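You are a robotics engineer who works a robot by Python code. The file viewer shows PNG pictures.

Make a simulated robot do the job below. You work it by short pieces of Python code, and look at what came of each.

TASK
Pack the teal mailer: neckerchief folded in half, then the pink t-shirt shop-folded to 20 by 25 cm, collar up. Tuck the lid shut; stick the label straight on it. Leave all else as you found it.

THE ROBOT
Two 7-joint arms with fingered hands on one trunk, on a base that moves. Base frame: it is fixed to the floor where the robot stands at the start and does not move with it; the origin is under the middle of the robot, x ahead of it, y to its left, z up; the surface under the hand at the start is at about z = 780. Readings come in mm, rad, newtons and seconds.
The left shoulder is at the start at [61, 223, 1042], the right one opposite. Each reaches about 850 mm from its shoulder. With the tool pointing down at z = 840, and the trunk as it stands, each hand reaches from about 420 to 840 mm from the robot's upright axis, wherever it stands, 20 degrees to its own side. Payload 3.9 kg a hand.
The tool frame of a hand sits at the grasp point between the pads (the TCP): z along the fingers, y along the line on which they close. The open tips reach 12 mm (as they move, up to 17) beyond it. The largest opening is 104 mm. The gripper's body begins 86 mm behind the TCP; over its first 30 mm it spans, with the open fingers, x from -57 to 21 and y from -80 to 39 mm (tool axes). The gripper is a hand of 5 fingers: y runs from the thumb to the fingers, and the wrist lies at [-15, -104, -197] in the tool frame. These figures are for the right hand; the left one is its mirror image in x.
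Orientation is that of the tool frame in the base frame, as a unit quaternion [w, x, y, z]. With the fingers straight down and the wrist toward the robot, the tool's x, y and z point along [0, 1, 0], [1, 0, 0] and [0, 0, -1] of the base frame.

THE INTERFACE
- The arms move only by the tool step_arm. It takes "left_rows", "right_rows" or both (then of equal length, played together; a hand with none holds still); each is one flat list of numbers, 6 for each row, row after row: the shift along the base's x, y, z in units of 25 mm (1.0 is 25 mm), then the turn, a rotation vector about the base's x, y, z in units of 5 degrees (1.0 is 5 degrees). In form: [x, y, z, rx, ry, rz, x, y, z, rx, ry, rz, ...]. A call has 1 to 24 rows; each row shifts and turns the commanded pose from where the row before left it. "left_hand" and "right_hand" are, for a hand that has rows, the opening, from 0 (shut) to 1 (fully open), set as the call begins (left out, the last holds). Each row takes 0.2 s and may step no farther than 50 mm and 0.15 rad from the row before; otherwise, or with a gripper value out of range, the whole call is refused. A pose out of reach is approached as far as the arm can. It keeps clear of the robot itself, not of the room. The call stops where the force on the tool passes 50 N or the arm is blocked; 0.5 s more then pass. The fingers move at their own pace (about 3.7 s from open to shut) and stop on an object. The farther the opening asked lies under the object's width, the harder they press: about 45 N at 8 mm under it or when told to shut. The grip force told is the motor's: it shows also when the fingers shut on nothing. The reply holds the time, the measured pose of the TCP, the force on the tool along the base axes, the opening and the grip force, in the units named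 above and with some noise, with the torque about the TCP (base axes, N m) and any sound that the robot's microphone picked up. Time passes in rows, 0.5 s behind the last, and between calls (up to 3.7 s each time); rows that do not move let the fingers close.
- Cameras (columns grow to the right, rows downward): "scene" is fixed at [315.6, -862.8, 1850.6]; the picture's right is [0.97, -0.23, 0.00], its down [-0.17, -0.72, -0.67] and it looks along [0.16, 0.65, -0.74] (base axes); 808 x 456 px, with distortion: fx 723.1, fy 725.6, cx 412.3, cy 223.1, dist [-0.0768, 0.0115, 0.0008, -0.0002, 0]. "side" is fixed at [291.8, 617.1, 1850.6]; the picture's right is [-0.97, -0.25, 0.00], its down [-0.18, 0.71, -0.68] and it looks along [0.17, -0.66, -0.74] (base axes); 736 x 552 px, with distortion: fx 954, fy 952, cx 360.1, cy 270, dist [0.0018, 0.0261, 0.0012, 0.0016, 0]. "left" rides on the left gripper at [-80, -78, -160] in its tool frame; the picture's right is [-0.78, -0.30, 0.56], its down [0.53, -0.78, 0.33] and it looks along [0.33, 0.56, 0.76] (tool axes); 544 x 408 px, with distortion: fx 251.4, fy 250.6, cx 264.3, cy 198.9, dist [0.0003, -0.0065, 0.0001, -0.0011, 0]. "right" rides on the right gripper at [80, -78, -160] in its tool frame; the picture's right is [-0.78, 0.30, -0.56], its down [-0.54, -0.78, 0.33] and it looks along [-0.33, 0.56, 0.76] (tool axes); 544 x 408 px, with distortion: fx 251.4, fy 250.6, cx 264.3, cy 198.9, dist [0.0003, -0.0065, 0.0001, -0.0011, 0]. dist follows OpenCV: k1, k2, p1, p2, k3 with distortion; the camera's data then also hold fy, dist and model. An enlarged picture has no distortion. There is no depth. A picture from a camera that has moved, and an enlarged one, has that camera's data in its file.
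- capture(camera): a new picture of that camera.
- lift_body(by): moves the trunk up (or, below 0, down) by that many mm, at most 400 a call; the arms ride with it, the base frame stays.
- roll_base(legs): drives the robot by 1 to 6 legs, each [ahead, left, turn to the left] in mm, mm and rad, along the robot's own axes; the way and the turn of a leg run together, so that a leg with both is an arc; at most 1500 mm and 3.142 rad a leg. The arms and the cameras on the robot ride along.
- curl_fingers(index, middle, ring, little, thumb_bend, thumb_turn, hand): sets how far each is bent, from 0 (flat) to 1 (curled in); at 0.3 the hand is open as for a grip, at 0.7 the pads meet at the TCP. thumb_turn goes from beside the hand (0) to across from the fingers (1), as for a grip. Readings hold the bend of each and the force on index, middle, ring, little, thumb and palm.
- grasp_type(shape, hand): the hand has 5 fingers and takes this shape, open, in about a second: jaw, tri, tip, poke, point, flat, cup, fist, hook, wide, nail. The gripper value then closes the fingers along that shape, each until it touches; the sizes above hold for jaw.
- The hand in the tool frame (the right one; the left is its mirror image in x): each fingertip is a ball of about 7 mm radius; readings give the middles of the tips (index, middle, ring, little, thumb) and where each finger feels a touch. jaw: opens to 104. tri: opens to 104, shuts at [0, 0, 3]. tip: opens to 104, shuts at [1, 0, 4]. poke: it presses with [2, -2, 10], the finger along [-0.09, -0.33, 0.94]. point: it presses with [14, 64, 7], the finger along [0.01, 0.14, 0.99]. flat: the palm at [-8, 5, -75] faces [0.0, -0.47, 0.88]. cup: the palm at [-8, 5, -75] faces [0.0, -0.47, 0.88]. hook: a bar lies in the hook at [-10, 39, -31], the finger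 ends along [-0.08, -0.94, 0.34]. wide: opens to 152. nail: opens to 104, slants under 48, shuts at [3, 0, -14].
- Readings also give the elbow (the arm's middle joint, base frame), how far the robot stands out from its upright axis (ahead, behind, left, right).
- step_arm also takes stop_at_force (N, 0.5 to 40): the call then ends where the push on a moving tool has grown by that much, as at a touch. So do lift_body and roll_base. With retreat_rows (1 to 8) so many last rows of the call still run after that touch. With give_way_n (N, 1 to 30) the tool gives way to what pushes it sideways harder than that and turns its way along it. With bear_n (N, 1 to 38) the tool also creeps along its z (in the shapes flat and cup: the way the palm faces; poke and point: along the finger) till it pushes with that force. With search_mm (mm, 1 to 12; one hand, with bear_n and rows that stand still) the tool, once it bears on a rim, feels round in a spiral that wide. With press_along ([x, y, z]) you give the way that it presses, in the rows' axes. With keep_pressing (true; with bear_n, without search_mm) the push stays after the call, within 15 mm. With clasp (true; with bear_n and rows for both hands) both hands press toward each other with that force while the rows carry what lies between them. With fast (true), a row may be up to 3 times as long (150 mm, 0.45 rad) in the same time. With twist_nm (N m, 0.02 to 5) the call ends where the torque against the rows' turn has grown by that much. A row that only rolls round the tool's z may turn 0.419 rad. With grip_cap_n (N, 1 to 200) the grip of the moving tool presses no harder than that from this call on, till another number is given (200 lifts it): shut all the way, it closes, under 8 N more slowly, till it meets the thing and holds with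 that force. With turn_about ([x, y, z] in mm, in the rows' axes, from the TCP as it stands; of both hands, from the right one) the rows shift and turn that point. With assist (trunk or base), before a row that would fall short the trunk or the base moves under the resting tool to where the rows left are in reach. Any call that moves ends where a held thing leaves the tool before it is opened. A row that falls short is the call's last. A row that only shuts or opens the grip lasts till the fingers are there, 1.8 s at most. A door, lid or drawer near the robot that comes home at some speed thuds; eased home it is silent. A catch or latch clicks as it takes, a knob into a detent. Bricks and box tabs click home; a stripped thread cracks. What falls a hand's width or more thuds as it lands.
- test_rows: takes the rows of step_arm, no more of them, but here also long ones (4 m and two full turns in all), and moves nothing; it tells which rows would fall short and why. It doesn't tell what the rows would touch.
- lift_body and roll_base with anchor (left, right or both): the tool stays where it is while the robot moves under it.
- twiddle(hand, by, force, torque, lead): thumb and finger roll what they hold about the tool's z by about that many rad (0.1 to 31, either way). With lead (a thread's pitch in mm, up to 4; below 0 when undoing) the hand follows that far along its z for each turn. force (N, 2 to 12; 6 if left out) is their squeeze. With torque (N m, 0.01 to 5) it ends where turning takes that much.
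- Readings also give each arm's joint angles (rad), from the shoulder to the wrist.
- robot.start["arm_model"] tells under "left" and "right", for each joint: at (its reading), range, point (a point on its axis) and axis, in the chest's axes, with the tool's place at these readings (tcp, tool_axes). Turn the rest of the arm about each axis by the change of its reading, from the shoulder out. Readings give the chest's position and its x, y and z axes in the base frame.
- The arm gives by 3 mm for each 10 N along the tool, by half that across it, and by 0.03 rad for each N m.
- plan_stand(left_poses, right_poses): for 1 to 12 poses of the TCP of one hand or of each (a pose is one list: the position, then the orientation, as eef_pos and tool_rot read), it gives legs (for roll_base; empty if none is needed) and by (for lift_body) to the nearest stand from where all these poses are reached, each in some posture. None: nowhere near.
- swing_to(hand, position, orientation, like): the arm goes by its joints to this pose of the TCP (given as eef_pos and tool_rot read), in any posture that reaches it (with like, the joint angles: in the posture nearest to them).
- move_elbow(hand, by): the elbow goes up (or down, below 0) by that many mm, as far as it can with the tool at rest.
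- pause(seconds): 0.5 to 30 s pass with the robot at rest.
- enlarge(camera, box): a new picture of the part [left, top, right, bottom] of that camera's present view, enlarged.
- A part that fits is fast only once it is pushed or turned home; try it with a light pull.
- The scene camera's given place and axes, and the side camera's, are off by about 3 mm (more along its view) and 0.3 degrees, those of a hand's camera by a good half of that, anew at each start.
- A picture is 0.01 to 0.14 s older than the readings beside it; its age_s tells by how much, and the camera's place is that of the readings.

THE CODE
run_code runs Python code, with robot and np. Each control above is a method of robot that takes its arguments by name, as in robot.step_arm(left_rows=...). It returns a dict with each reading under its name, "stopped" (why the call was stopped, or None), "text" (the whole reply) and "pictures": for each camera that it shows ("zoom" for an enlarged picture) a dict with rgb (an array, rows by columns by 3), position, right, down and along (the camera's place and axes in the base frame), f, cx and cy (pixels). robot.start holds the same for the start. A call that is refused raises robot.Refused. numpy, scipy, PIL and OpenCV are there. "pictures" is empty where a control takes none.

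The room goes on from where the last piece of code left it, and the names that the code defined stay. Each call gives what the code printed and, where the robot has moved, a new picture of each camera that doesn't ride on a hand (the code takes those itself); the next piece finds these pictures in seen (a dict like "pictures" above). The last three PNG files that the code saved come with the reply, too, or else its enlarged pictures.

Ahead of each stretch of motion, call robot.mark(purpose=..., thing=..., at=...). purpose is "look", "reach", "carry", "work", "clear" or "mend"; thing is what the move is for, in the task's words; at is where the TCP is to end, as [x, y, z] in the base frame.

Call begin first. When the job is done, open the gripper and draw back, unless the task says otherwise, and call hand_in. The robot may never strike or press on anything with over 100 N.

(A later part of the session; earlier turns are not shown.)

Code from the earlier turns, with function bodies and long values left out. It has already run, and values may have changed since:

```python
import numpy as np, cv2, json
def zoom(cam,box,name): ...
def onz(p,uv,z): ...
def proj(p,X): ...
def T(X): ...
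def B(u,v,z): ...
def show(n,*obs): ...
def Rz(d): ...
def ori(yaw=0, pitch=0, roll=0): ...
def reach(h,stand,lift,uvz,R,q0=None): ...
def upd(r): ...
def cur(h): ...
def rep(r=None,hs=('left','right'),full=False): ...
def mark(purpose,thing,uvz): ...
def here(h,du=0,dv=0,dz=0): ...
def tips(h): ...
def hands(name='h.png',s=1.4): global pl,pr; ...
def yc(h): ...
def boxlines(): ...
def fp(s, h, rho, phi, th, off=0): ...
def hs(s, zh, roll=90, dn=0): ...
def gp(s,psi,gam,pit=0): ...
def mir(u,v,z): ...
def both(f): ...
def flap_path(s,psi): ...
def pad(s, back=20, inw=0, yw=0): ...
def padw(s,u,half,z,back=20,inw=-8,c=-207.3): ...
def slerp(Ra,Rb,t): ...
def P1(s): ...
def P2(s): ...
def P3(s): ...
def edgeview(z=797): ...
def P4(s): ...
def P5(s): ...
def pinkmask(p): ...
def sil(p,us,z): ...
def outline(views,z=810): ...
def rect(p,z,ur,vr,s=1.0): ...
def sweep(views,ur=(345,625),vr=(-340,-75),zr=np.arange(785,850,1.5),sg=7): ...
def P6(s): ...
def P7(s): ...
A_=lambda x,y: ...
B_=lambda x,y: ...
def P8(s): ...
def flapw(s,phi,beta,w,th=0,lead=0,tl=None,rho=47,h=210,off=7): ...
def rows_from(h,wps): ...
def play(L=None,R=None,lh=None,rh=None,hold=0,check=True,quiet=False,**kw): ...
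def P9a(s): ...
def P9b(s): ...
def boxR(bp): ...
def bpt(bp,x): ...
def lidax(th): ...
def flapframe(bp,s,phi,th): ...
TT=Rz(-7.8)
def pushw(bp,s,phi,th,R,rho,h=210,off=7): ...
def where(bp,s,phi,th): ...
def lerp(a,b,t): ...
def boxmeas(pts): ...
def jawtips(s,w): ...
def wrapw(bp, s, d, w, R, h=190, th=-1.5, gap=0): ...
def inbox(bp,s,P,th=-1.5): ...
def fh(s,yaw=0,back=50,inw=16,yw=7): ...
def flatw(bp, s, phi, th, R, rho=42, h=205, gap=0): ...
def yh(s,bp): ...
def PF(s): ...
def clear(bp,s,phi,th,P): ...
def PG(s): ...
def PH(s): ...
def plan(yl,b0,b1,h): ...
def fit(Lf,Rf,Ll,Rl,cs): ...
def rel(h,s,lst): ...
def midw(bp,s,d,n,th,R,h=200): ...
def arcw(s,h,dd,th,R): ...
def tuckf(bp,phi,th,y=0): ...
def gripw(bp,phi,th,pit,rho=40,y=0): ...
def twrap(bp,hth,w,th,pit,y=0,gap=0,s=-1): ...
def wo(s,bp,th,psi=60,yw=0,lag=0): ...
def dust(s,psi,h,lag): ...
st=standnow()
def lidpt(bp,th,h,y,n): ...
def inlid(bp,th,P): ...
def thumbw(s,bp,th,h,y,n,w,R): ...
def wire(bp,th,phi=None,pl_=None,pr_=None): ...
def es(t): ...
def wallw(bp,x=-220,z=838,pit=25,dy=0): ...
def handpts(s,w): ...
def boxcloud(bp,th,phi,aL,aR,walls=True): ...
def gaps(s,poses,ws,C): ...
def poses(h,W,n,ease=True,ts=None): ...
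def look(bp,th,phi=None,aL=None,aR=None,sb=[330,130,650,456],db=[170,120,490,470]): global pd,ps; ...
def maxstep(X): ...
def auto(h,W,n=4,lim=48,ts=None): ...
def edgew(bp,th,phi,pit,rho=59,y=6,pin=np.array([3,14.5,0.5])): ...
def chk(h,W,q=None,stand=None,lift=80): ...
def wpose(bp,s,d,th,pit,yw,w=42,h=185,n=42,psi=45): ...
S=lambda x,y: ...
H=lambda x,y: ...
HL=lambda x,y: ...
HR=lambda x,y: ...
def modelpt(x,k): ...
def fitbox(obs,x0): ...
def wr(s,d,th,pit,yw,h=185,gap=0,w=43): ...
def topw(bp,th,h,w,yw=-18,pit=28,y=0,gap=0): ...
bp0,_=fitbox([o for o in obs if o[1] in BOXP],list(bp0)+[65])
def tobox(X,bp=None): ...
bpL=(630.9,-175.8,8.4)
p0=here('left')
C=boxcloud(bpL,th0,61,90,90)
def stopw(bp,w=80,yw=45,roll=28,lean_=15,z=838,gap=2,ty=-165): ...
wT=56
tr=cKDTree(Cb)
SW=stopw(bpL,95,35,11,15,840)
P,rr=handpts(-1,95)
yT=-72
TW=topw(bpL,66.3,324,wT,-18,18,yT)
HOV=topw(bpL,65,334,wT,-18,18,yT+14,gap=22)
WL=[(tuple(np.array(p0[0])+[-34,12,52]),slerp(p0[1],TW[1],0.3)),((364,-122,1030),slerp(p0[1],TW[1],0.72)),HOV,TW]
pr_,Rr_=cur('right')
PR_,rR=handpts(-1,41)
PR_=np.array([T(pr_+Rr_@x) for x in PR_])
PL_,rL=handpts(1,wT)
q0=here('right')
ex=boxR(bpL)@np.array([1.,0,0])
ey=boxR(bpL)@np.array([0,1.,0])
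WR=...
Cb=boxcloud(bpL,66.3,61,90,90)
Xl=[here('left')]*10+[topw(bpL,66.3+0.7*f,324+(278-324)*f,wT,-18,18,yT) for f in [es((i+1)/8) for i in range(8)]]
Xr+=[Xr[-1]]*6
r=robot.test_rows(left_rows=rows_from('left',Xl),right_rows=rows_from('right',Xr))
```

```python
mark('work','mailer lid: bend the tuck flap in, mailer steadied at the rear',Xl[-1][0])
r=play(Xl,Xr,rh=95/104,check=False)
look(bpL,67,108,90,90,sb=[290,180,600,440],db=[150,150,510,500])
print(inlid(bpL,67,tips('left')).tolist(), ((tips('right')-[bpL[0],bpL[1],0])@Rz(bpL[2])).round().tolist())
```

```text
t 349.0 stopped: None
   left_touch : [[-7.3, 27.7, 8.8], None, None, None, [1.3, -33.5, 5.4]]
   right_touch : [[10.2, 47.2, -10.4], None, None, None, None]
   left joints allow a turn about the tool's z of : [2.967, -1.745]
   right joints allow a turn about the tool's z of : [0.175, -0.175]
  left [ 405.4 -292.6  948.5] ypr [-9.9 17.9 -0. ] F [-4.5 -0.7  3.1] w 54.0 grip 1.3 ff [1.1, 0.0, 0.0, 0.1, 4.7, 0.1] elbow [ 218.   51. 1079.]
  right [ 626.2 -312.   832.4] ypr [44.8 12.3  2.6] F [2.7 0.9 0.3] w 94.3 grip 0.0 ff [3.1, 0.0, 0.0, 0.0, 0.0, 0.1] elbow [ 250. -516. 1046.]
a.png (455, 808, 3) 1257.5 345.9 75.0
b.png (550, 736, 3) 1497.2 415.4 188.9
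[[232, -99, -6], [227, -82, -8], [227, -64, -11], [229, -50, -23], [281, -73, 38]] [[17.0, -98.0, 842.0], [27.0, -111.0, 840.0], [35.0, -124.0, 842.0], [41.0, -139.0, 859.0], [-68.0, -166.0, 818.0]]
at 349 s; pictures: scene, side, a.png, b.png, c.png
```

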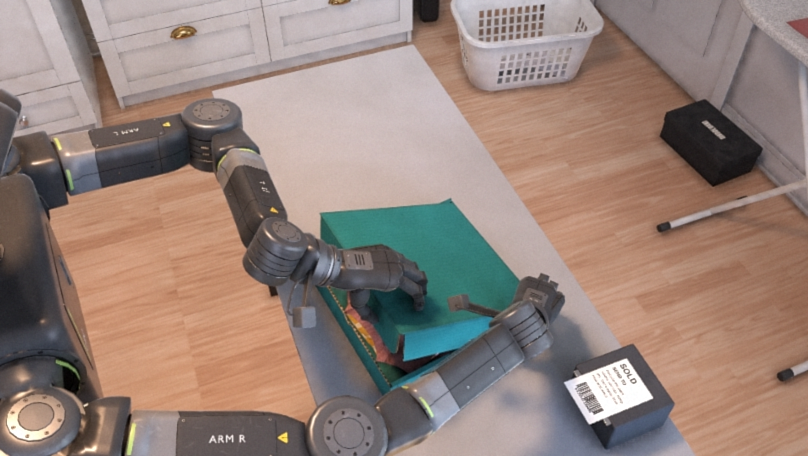

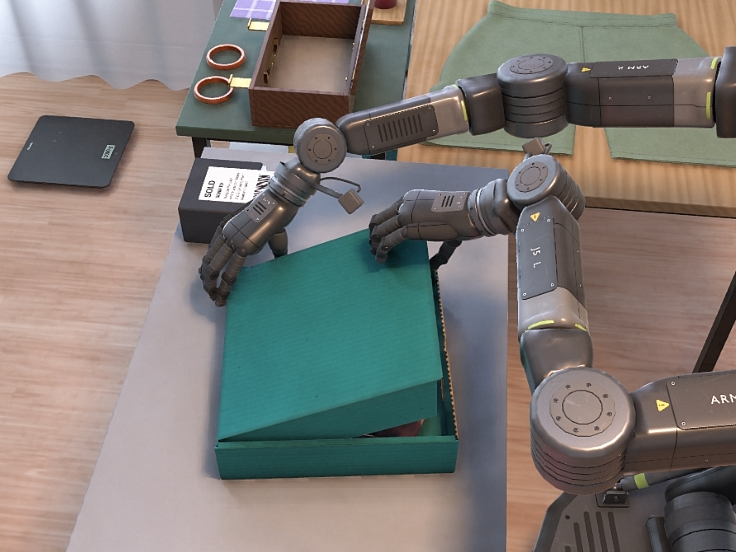

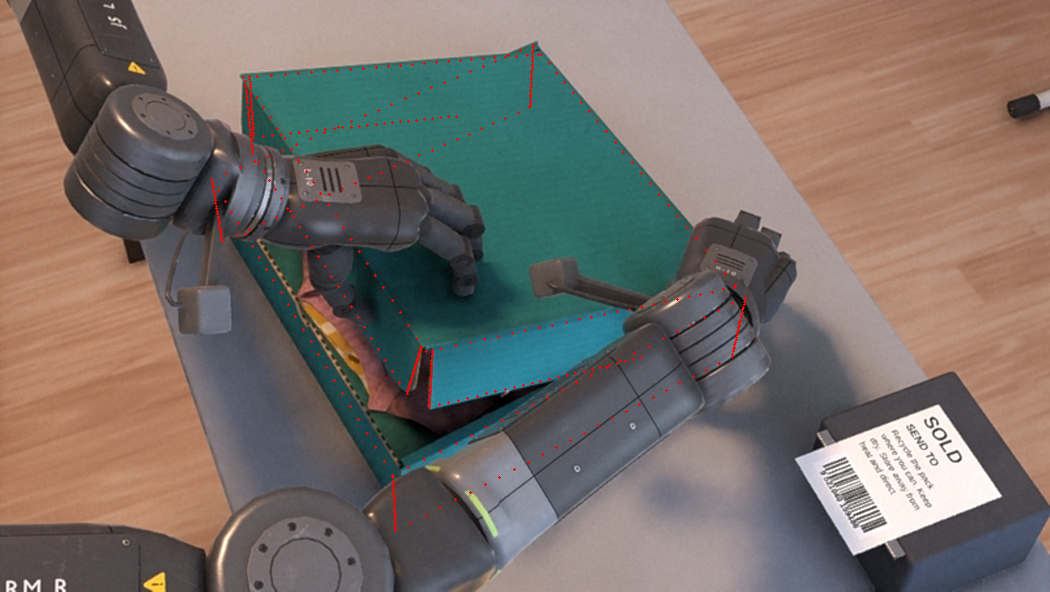

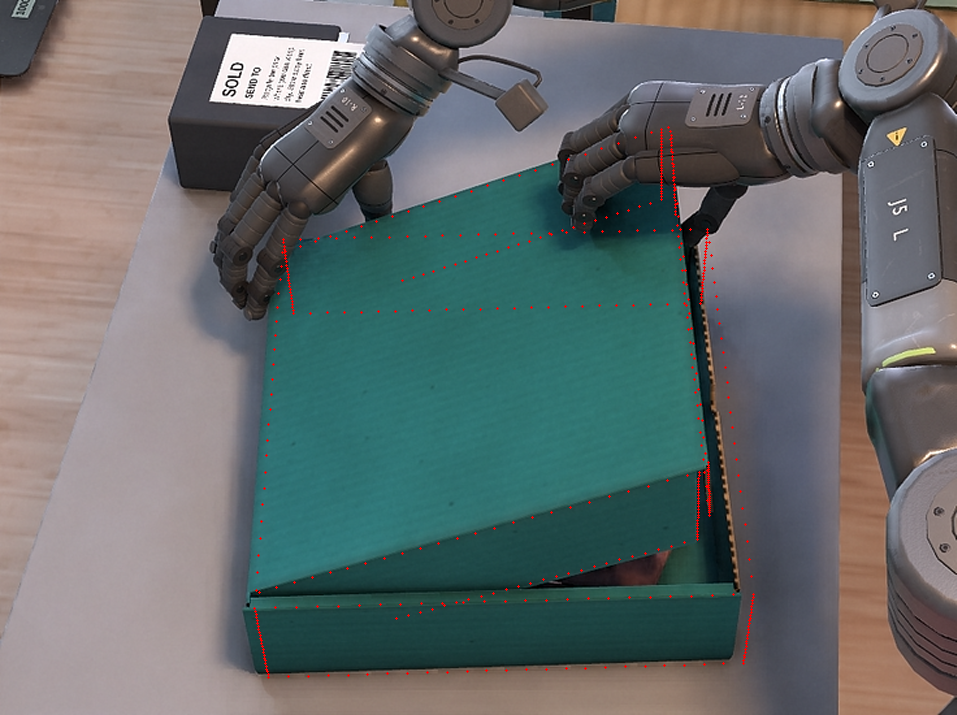

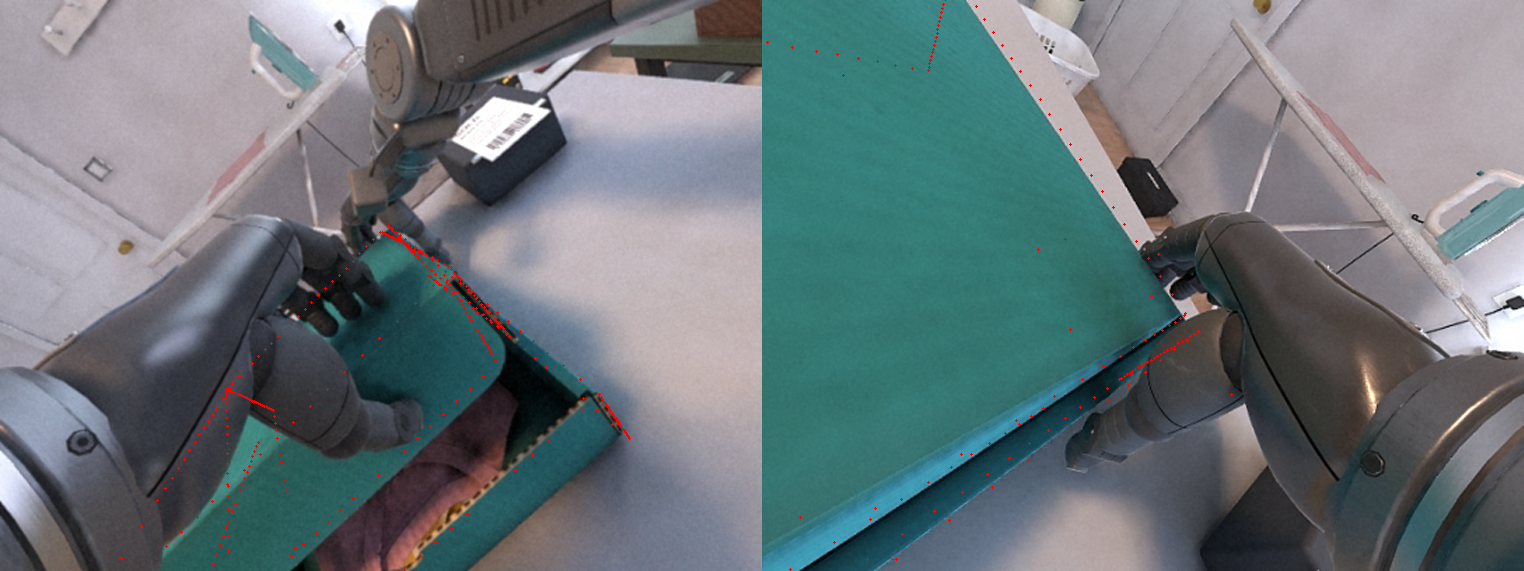

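```python
Xl=[topw(bpL,67+12.7*f,279,wT,-18,18+12*f,yT) for f in [es((i+1)/6) for i in range(6)]]
mark('work','mailer lid: tuck the flap behind the front wall',Xl[-1][0])
r=play(Xl,None); rep(None,['right'])
look(bpL,79.7,106,90,90,sb=[290,180,600,440],db=[300,180,510,500])
print(inlid(bpL,79.7,tips('left')).tolist(), ((tips('left')-[bpL[0],bpL[1],0])@Rz(bpL[2])).round().tolist())
hands('c.png')
```

```text
t 350.8 stopped: None
   left_touch : [[-7.1, 30.7, 9.8], [7.9, 33.7, 12.7], None, None, [1.5, -30.5, 5.4]]
   right_touch : [[10.3, 47.3, -11.5], None, None, None, None]
   left joints allow a turn about the tool's z of : [2.618, -1.047]
  left [ 391.9 -293.4  891.2] ypr [-9.6 29.7 -0.1] F [-5.5 -0.9  1.4] w 56.2 grip 0.0 ff [0.5, 0.3, 0.1, 0.0, 5.1, 0.1] elbow [ 206.   56. 1033.]
  right [ 626.7 -312.   832.8] ypr [44.8 12.4  2.5] F [4.5 1.  0.4] w 94.3 grip 0.0 ff [4.3, 0.0, 0.2, 0.1, 0.0, 0.0] elbow [ 250. -515. 1047.]
a.png (455, 808, 3) 1257.5 345.9 75.0
b.png (550, 736, 3) 1638.4 291.0 154.9
[[229, -97, -5], [224, -81, -6], [221, -64, -11], [223, -48, -22], [280, -72, 38]] [[-224.0, -97.0, 905.0], [-219.0, -81.0, 905.0], [-215.0, -64.0, 909.0], [-215.0, -48.0, 920.0], [-282.0, -72.0, 872.0]]
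at 351 s; pictures: scene, side, a.png, b.png, c.png
```

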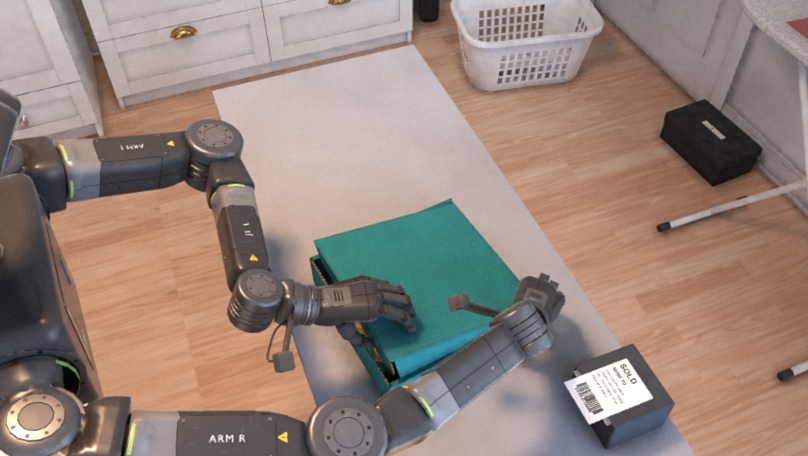

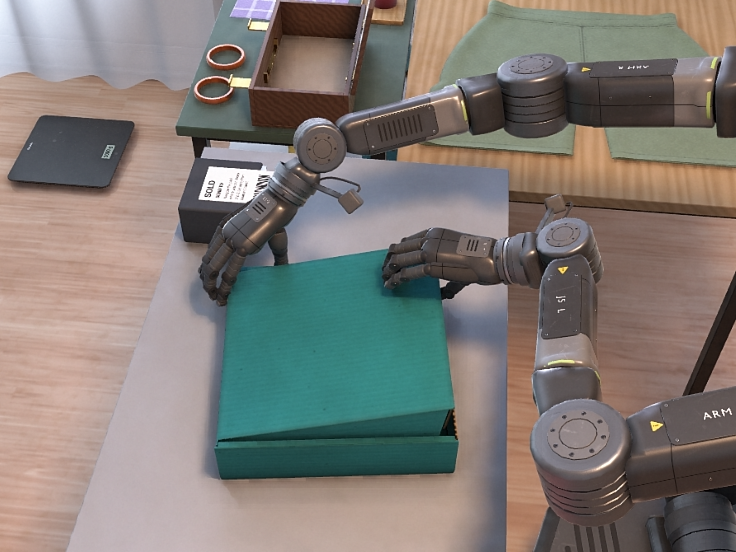

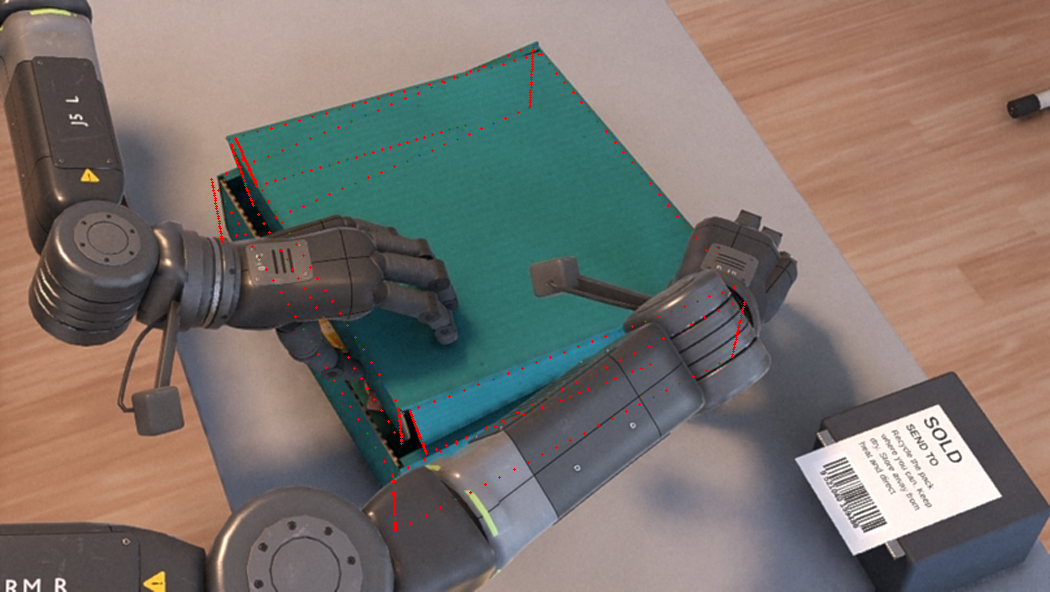

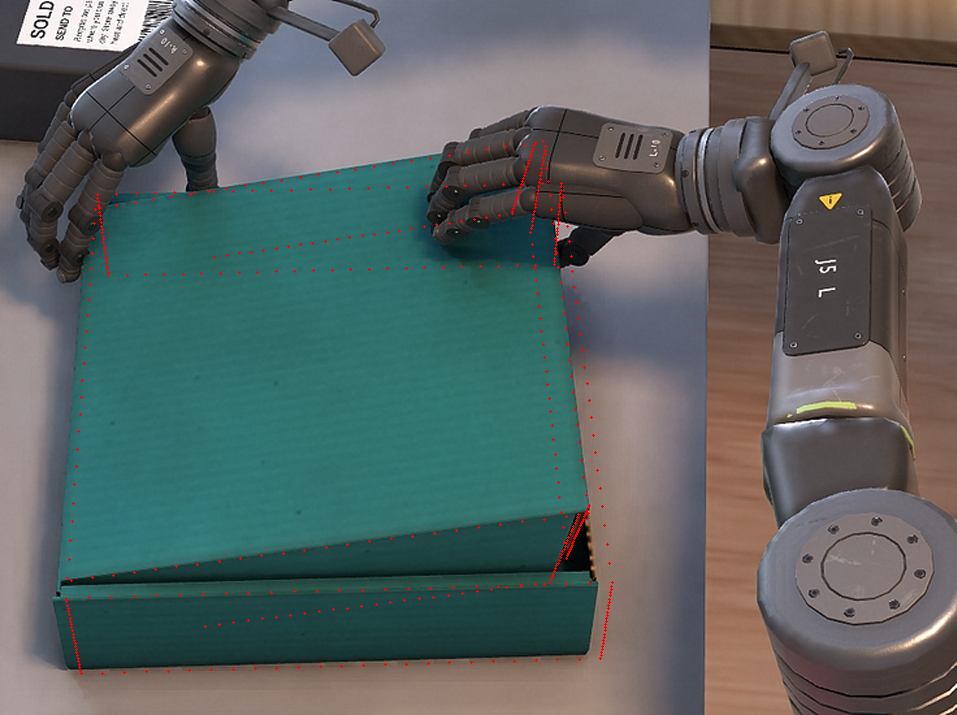

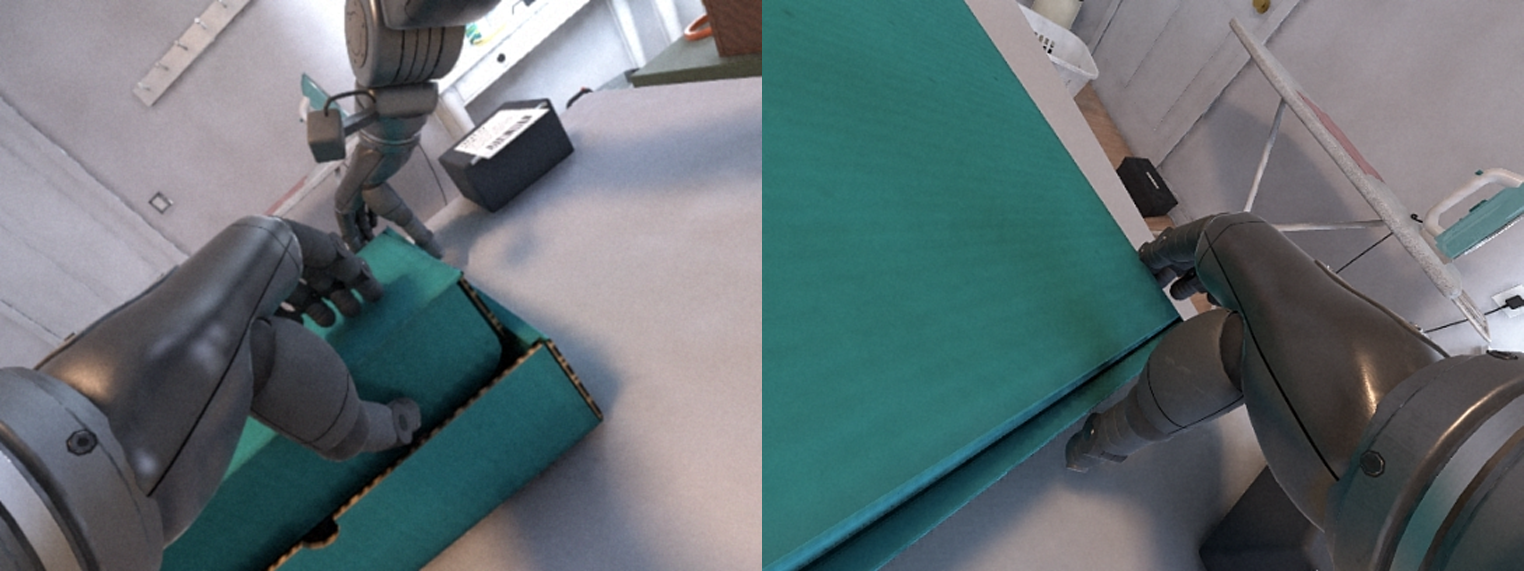

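```python
Xl=[topw(bpL,th,h,wT,-18,30,yT) for th,h in ((80.3,285),(81,296),(82.3,307),(84.3,313),(86.5,315),(88.2,315),(89.2,315),(89.7,315))]
mark('work','mailer lid: press it shut',Xl[-1][0])
r=play(Xl,None,hold=2); rep(None,['right'])
print(((tips('left')-[bpL[0],bpL[1],0])@Rz(bpL[2])).round().tolist())
ps=zoom('scene',[290,180,600,440],'a.png'); pd=zoom('side',[180,220,510,500],'b.png'); hands('c.png')
```

```text
t 353.0 stopped: None
   left_mean force : [-0.98, -0.53, 2.38]
   left_touch : [None, [9.2, 32.9, 11.4], None, None, None]
   right_mean force : [0.47, 0.49, 0.39]
   right_touch : [[10.8, 41.5, -12.7], None, None, None, None]
   left joints allow a turn about the tool's z of : [2.618, -0.873]
  left [ 360.6 -297.1  854.2] ypr [-9.4 30.3  0.1] F [-0.9 -0.8  1.8] w 55.1 grip 0.0 ff [0.0, 2.1, 0.0, 0.1, 0.0, 0.1] elbow [ 197.   50. 1007.]
  right [ 625.5 -312.   832.1] ypr [45.  12.3  2.6] F [1.  0.9 0.4] w 96.5 grip 0.1 ff [0.9, 0.0, 0.0, 0.0, 0.1, 0.1] elbow [ 250. -516. 1047.]
[[-258.0, -96.0, 868.0], [-252.0, -79.0, 868.0], [-247.0, -63.0, 872.0], [-247.0, -47.0, 884.0], [-313.0, -72.0, 834.0]]
a.png (455, 808, 3) 1257.5 345.9 75.0
b.png (550, 736, 3) 1871.8 397.9 98.4
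at 353 s; pictures: scene, side, a.png, b.png, c.png
```

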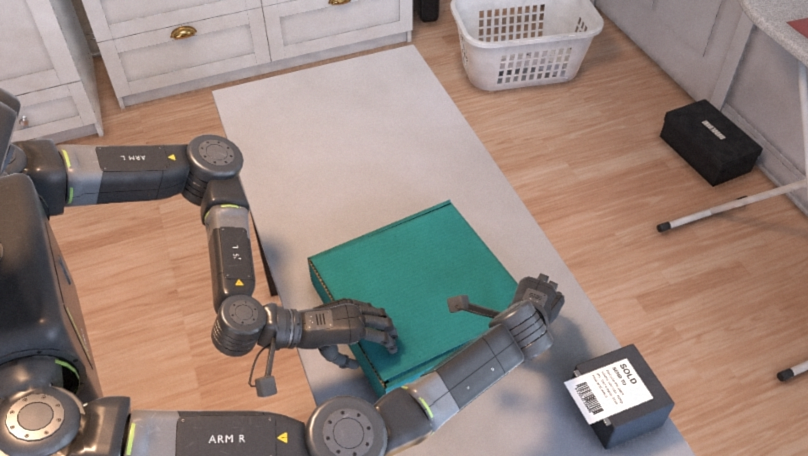

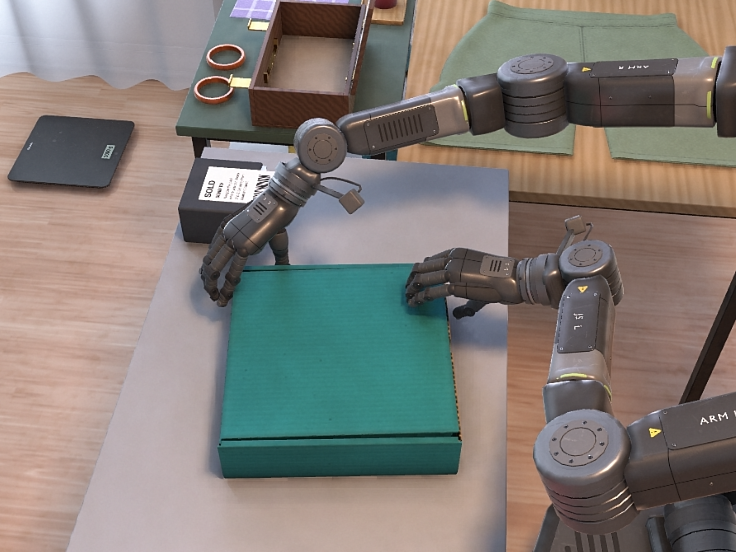

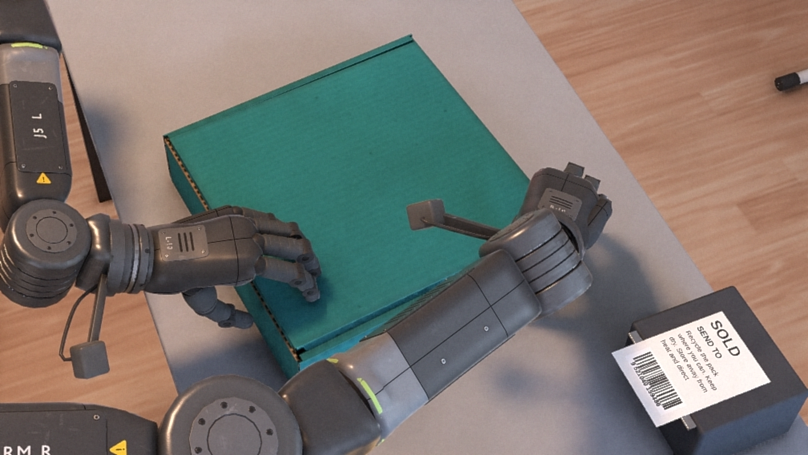

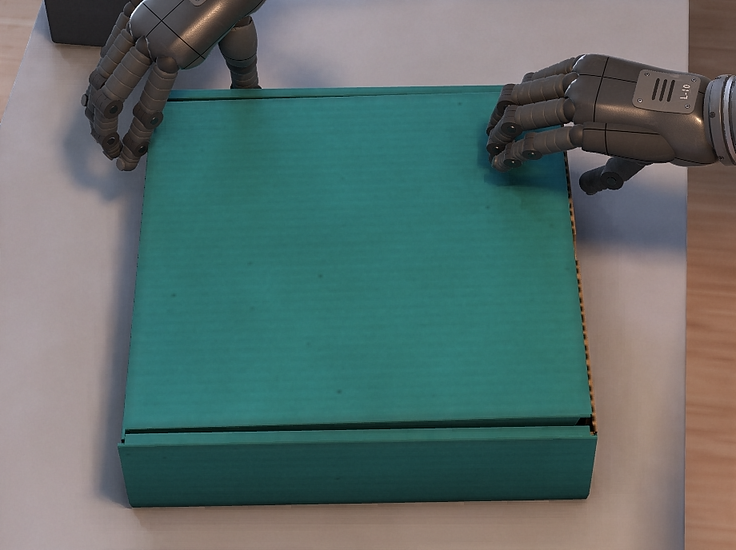

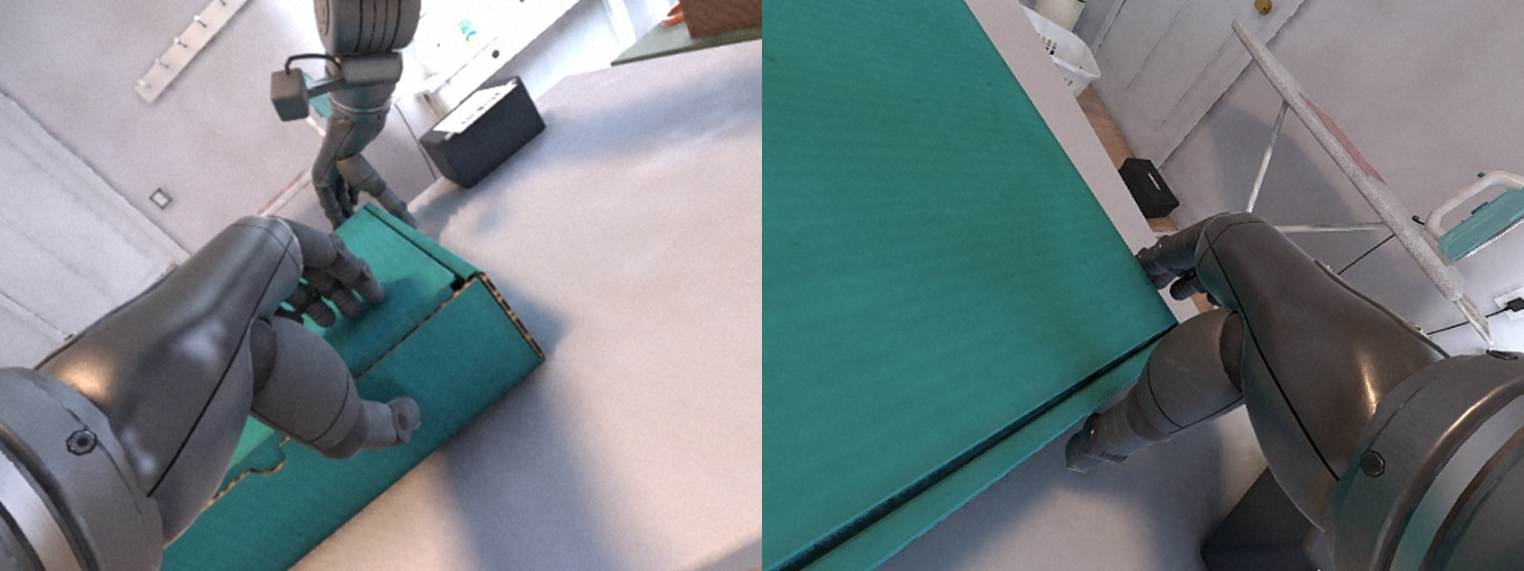

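```python
r=upd(robot.step_arm(left_rows=[0,0,-0.1,0,0,0]*2+[0,0,-0.06,0,0,0],stop_at_force=7)); rep(r)
print(((tips('left')-[bpL[0],bpL[1],0])@Rz(bpL[2])).round().tolist())
zs=zoom('scene',[545,335,695,456],'a.png'); zd=zoom('side',[390,380,490,490],'b.png'); zl=zoom('left',[280,40,420,150],'c.png')
```

```text
t 354.2 stopped: None
   left_touch : [[-5.6, 33.0, 10.0], [11.4, 34.8, 11.7], None, None, None]
   left joints allow a turn about the tool's z of : [2.618, -1.047]
  left [ 360.5 -296.5  848. ] ypr [-9.2 30.4  0.1] F [-1.2  0.6  3. ] w 56.2 grip 0.1 ff [0.4, 2.9, 0.1, 0.1, 0.0, 0.1] elbow [ 195.   49. 1003.]
  right [ 625.4 -312.2  831.9] ypr [45.2 12.3  2.6] F [ 0.1 -0.   0.3] w 95.8 grip 0.1 ff [0.1, 0.0, 0.1, 0.0, 0.0, 0.0] elbow [ 250. -516. 1047.]
[[-256.0, -95.0, 862.0], [-250.0, -79.0, 862.0], [-247.0, -62.0, 866.0], [-248.0, -47.0, 878.0], [-313.0, -71.0, 828.0]]
a.png (455, 808, 3) 2644.3 -366.9 -409.6
b.png (550, 736, 3) 4767.8 -30.9 -550.5
c.png (410, 544, 3) 925.5 -45.6 590.1
at 354 s; pictures: scene, side, a.png, b.png, c.png
```

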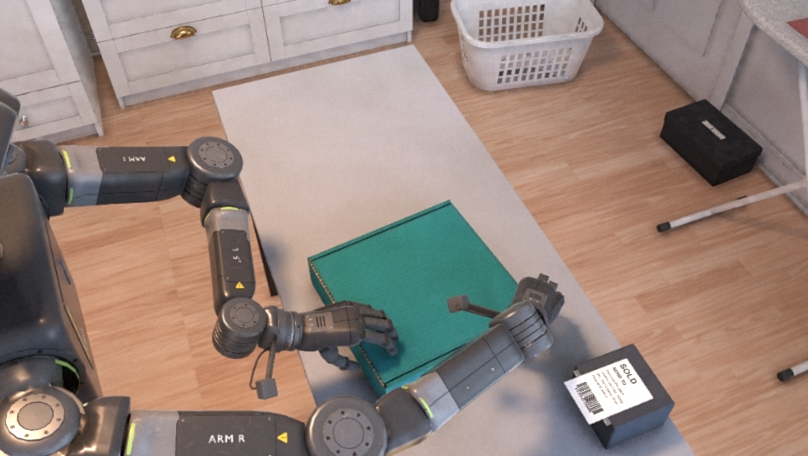

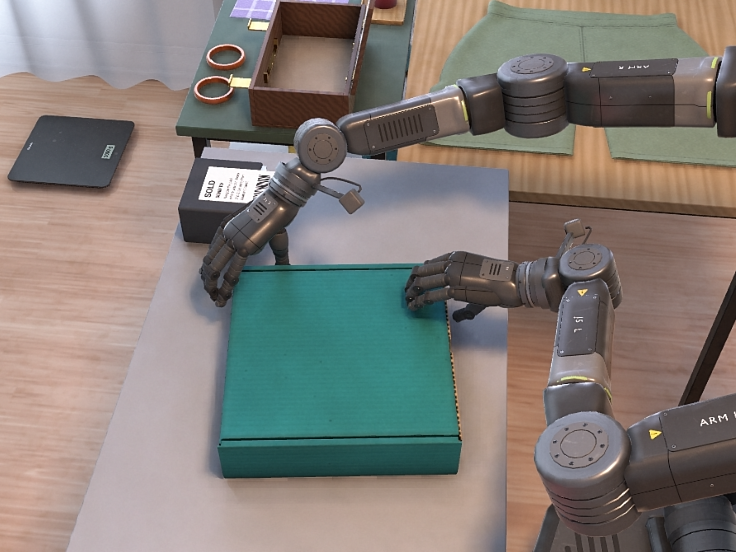

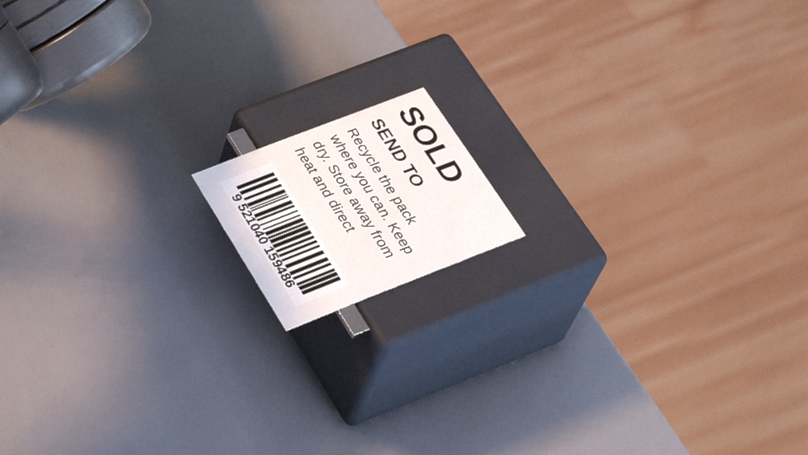

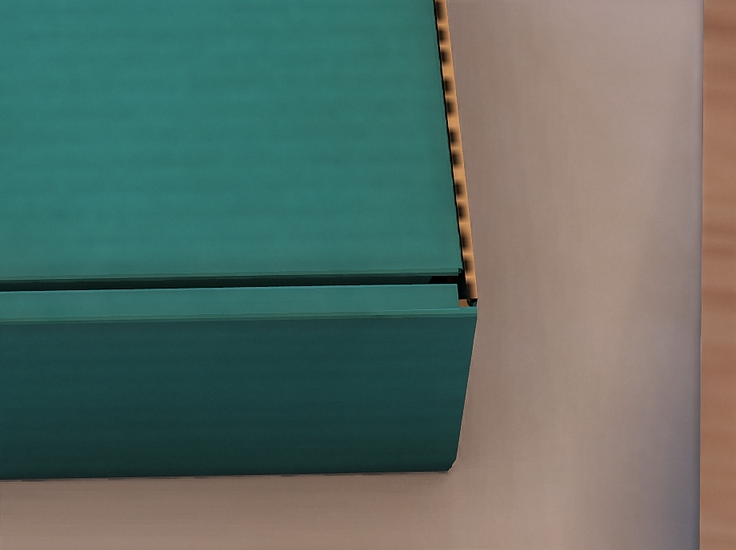

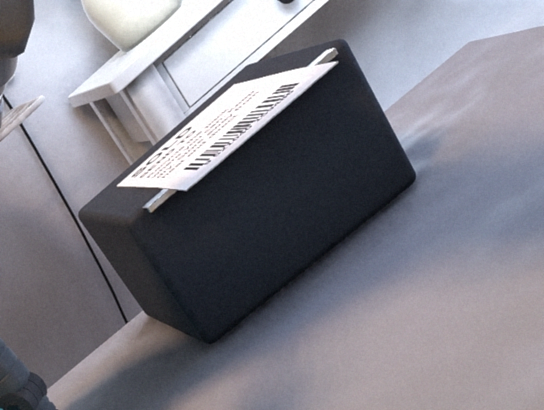

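```python
NL=show('NL',(zs,(191,175)),(zl,(187,191))); NR=show('NR',(zs,(287,331)),(zl,(338,63))); FLc=show('FL',(zs,(425,87)),(zl,(117,185)))
show('barL',(zs,(228,135)),(zl,(151,208))); show('barR',(zs,(353,335)),(zl,(337,51)))
for n_,uv in (('NL',(191,175)),('NR',(287,331)),('FL',(425,87)),('FR',(525,237)),('barL',(228,135)),('barR',(353,335))): print(n_,T(onz(zs,uv,856)))
show('prn bottom NL',(zl,(212,343)),(zs,(212,180))) if False else None
print('printer bottom NL, NR',T(onz(zl,(212,343),780)),T(onz(zl,(416,180),780)),T(onz(zs,(350,425),780)))
```

```text
NL [ 678.8 -366.1  852.7] table [ 622.8 -454.8  852.7] [2.8, 2.8]
NR [ 690.  -441.9  852.5] table [ 623.6 -531.5  852.5] [2.7, 2.7]
FL [ 793.3 -350.5  853.9] table [ 738.4 -454.9  853.9] [3.1, 3.1]
barL [ 701.7 -351.8  852. ] table [ 647.5 -443.8  852. ] [3.1, 3.1]
barR [ 715.3 -450.1  851.7] table [ 647.6 -543.   851.7] [3.3, 3.3]
NL [ 622.9 -453.5  856. ]
NR [ 623.8 -530.2  856. ]
FL [ 738.9 -452.7  856. ]
FR [ 737.9 -529.6  856. ]
barL [ 647.2 -442.3  856. ]
barR [ 647.8 -541.4  856. ]
printer bottom NL, NR [ 649.  -435.9  780. ] [ 648.2 -550.4  780. ] [ 659.2 -549.3  780. ]
at 354 s; pictures: none, as the robot has not moved
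```

```python
bp0,_=fitbox([(pd,'RLt',(118,444)),(pd,'RLb',(130,506)),(pd,'FLt',(598,437)),(pd,'FLb',(589,497)),(ps,'RLt',(412,35)),(ps,'FLt',(163,136))],list(bp0)+[90])
def blockcloud(o,Rm,xs,ys,zs_):
    g=lambda a:np.linspace(a[0],a[1],int(abs(a[1]-a[0])/7)+2)
    P=[[x,y,zs_[1]] for x in g(xs) for y in g(ys)]+[[x,y,z] for x in xs for y in g(ys) for z in g(zs_)]+[[x,y,z] for y in ys for x in g(xs) for z in g(zs_)]
    return np.array(o)+np.array(P)@Rm.T
CB=blockcloud([bp0[0],bp0[1],0],Rz(bp0[2]),(-294,2),(-149,149),(780,860))
CP=blockcloud([0,0,0],np.eye(3),(648,765),(-552,-432),(780,855))
CL=np.array([[x,y,854] for x in np.linspace(623,648,6) for y in np.linspace(-531,-454,12)])
CT=np.array([[x,y,780] for x in np.arange(256,783,10) for y in np.arange(-667,100,10)])
CA=np.vstack([CB,CP,CL,CT])
RP=ori(0,57,0); PRE=((603,-490,854.5),RP)
q0=here('right'); ex=boxR(bp0)@np.array([1.,0,0]); ey=boxR(bp0)@np.array([0,1.,0])
WR=[(tuple(np.array(q0[0])+ex*4-ey*5+[0,0,42]),q0[1]),((606,-395,905),slerp(q0[1],RP,0.35)),((578,-478,880),slerp(q0[1],RP,0.85)),((584,-490,858),RP),PRE]
Xr=poses('right',WR,17,True,[3.3,7.5,12.3,15,17])[1:]
ws=[max(26,95-5.6*(i+1)) for i in range(17)]
print(maxstep(Xr),gaps(-1,Xr,ws,CA))
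p0=here('left'); WAIT=(tuple(bpt(bp0,[-125,105,935])),ori(bp0[2]-55,12,0))
WL=[(tuple(np.array(p0[0])+[-3,4,45]),p0[1]),(tuple(bpt(bp0,[-225,-10,930])),slerp(p0[1],WAIT[1],0.4)),WAIT]
Xl=poses('left',WL,17,True,[4,9,17])[1:]
print(maxstep(Xl),gaps(1,Xl,[max(20,56-5.6*(i+1)) for i in range(17)],CA))
r=robot.test_rows(left_rows=rows_from('left',Xl),right_rows=rows_from('right',Xr+[])); print(r['text'][:300])
print(gaps(-1,[((635.5,-490,854),RP)],[26],np.vstack([CB,CP,CT])),gaps(-1,[((635.5,-490,854),RP)],[0],np.vstack([CB,CT])))
```

```text
bp [ 632.3 -178.9    7.6] th,aL,aR [90.] res [ 0.5 -1.7  1.9  2.6  0.  -2.8 -0.5  3.6  1.7  0.3  2.   0.3]
(np.float64(36.1599225662888), np.float64(10.552208954919028)) [(3, 0), (2, 0), (1, 0), (3, 16), (4, 16), (18, 16), (42, 0), (59, 16), (50, 16), (45, 4), (40, 4), (31, 4), (23, 4), (19, 4), (13, 4), (9, 4), (7, 4)]
(np.float64(37.72108163878655), np.float64(5.331354250205923)) [(-2, 0), (2, 4), (7, 16), (5, 16), (10, 16), (21, 16), (35, 16), (47, 16), (53, 16), (55, 16), (57, 16), (59, 16), (59, 16), (60, 16), (60, 16), (61, 16), (61, 16)]
every row is in reach
left fingertips at the last pose, as now bent (base frame): [[526.0, -51.0, 938.0], [537.0, -39.0, 938.0], [548.0, -25.0, 942.0], [556.0, -13.0, 953.0], [476.0, -2.0, 924.0]]
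right fingertips at the last pose, as now bent (base frame): [[696.0, -393.0, 898.0], [698.0, -409.0, 8
[(4, 4)] [(37, 31)]
at 354 s; pictures: scene, side
```

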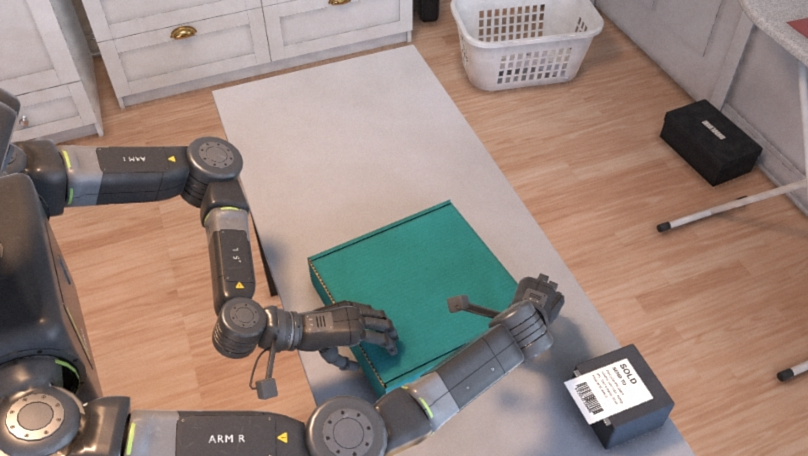

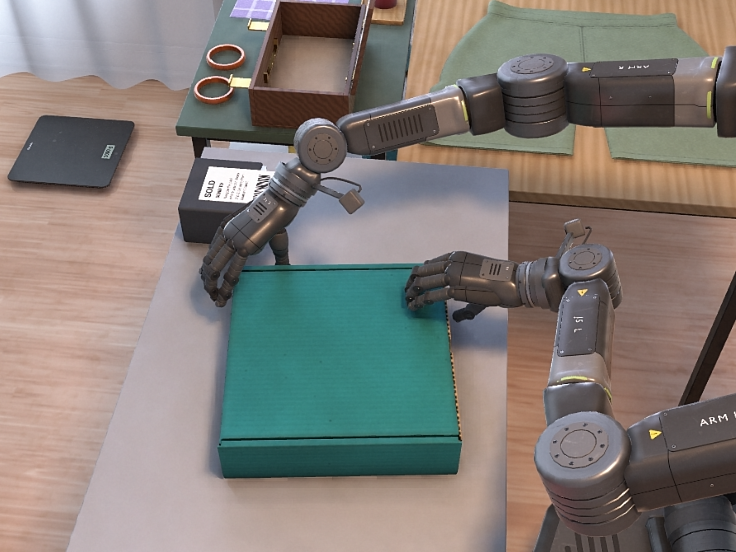

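```python
mark('clear','teal mailer',WR[0][0])
a=poses('left',[(tuple(np.array(p0[0])+[-4,3,42]),p0[1])],3,False)[1:]; b=poses('right',[(tuple(np.array(q0[0])+ex*4-ey*5+[0,0,42]),q0[1])],3,False)[1:]
r=play(a,b,quiet=True); print(r['stopped'])
WR2=[((606,-395,905),slerp(q0[1],RP,0.38)),((578,-478,880),slerp(q0[1],RP,0.85)),((584,-490,858),RP),PRE]
Xr=poses('right',WR2,15,False,[4.3,9.3,12.3,15])[1:]
Xl=poses('left',WL[1:],15,True,[6,15])[1:]
gr=gaps(-1,Xr,[max(26,95-5.6*(i+1)) for i in range(15)],CA); gl=gaps(1,Xl,[max(20,56-5.6*(i+1)) for i in range(15)],CA)
print(maxstep(Xr),gr,gl)
if min(x[0] for x in gr+gl)>4:
    mark('reach','label',PRE[0])
    r=play(Xl,Xr,lh=20/104,rh=26/104)
zs=zoom('scene',[500,320,695,456],'a.png'); zd=zoom('side',[180,130,510,500],'b.png'); hands('c.png')
```

```text
None
(np.float64(21.56246739127967), np.float64(5.96415420084187)) [(26, 16), (39, 0), (49, 0), (62, 0), (57, 16), (53, 16), (52, 4), (47, 4), (43, 4), (37, 4), (29, 4), (23, 4), (18, 4), (12, 4), (7, 4)] [(13, 16), (15, 16), (21, 16), (31, 16), (41, 16), (50, 16), (54, 16), (56, 16), (57, 16), (59, 16), (60, 16), (60, 16), (60, 16), (61, 16), (61, 16)]
t 359.6 stopped: None
   left joints allow a turn about the tool's z of : [1.222, 0.0]
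   right joints allow a turn about the tool's z of : [1.047, -5.236]
  left [494.7 -92.2 935.1] ypr [-47.6  12.2  -0.3] F [0. 0. 0.] w 20.2 grip 0.1 ff [0.1, 0.0, 0.0, 0.0, 0.0, 0.0] elbow [ 160.  198. 1141.]
  right [ 602.3 -489.2  854.1] ypr [-0.5 57.  -0.1] F [-0.2 -0.3  0.2] w 24.8 grip 0.1 ff [0.1, 0.0, 0.0, 0.0, 0.0, 0.1] elbow [  79. -543.  851.]
a.png (455, 808, 3) 2357.1 -209.3 -315.7
b.png (550, 736, 3) 1415.9 390.5 208.5
at 360 s; pictures: scene, side, a.png, b.png, c.png
```

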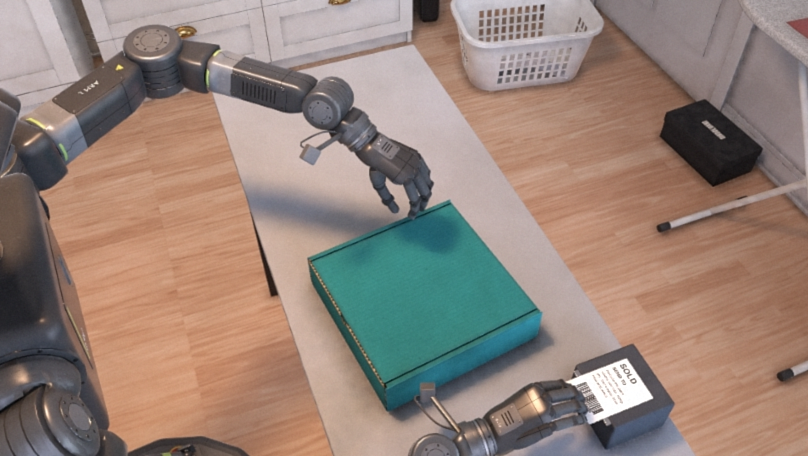

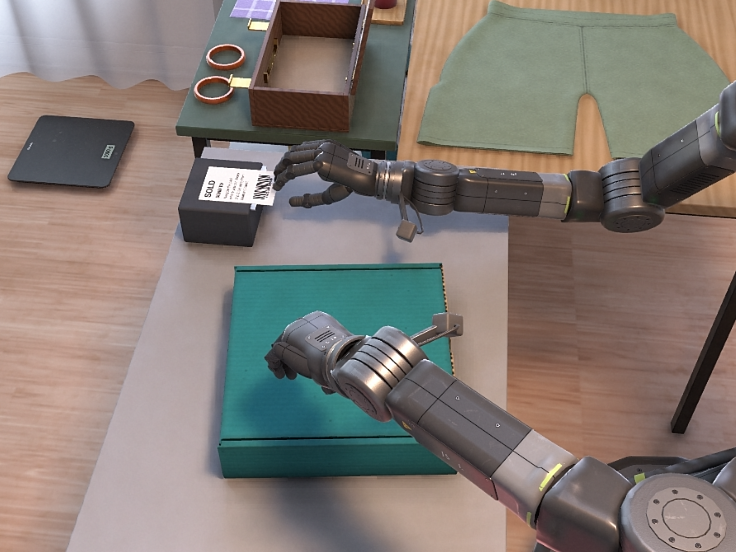

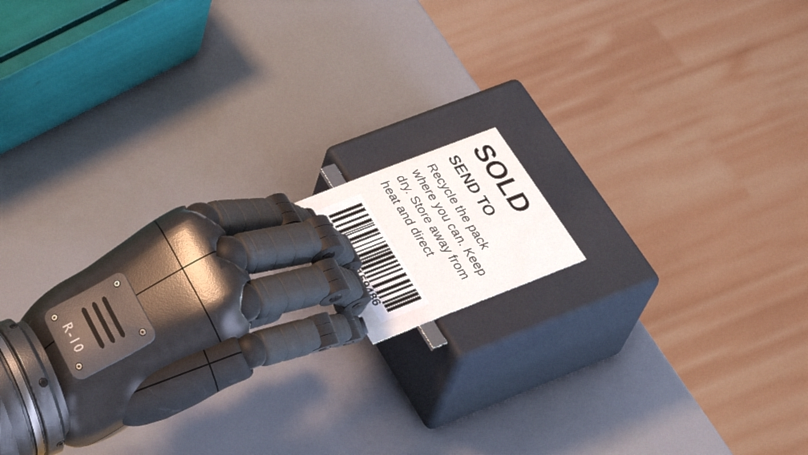

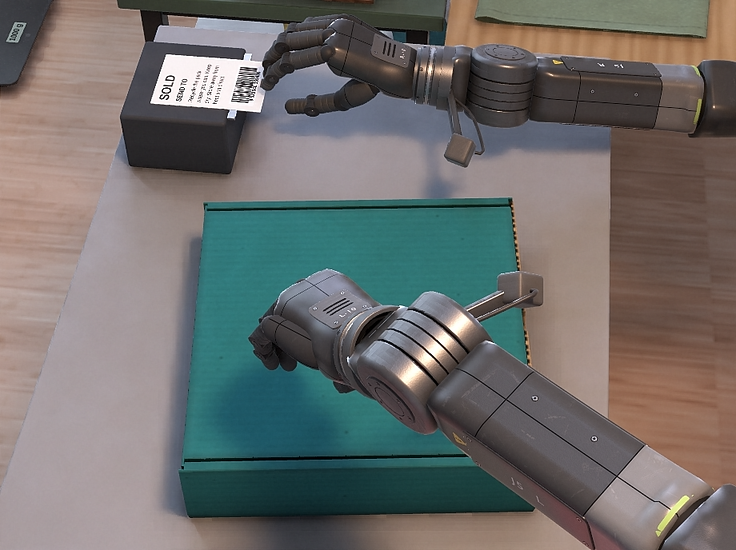

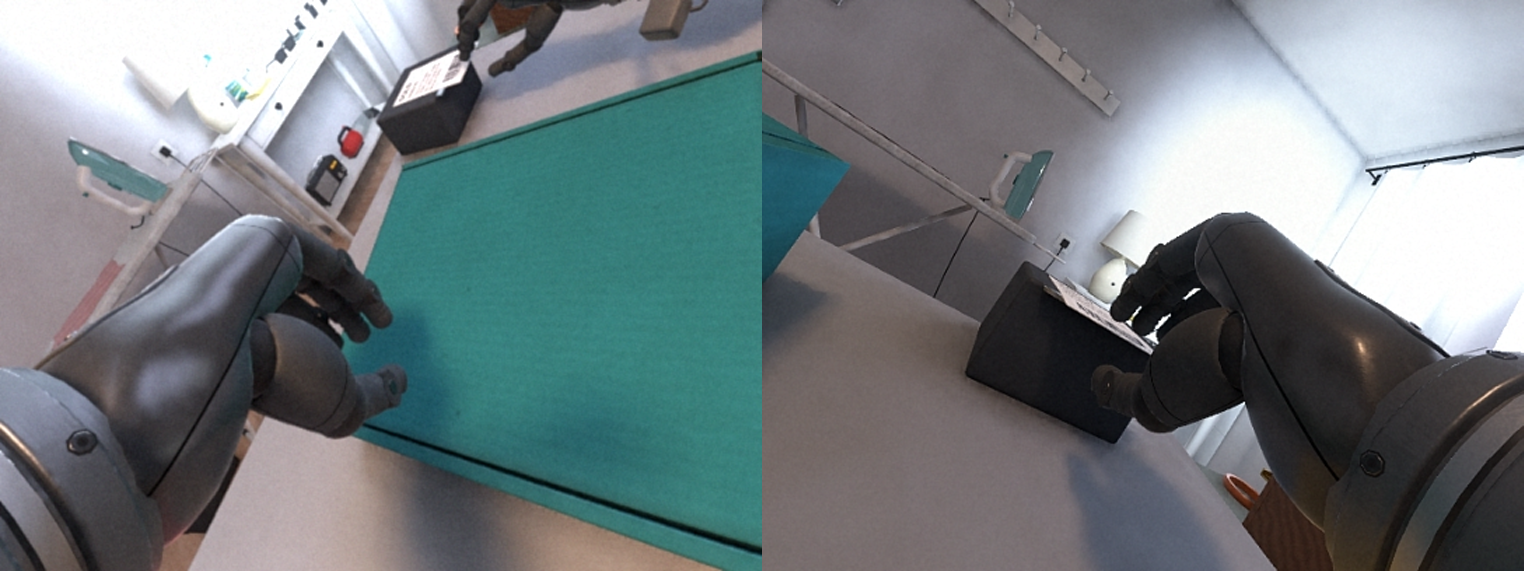

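```python
zr=zoom('right',[170,165,310,295],'c.png')
for X in ((623,-454,854),(623,-531,854),(738.5,-454,854),(647.5,-443,853)): print(X,proj(zr,B(*X)).round(1))
print(tips('right'))
```

```text
c.png (410, 544, 3) 789.0 347.8 106.7
(623, -454, 854) [[199.8 166.4]]
(623, -531, 854) [[424.5 303.1]]
(738.5, -454, 854) [[159.8 101.8]]
(647.5, -443, 853) [[152.8 129.9]]
[[ 616.5 -483.8  868.5]
 [ 616.  -500.4  868.2]
 [ 613.8 -516.4  870.5]
 [ 604.9 -531.5  879.5]
 [ 593.  -489.3  834.8]]
at 360 s; pictures: c.png
```

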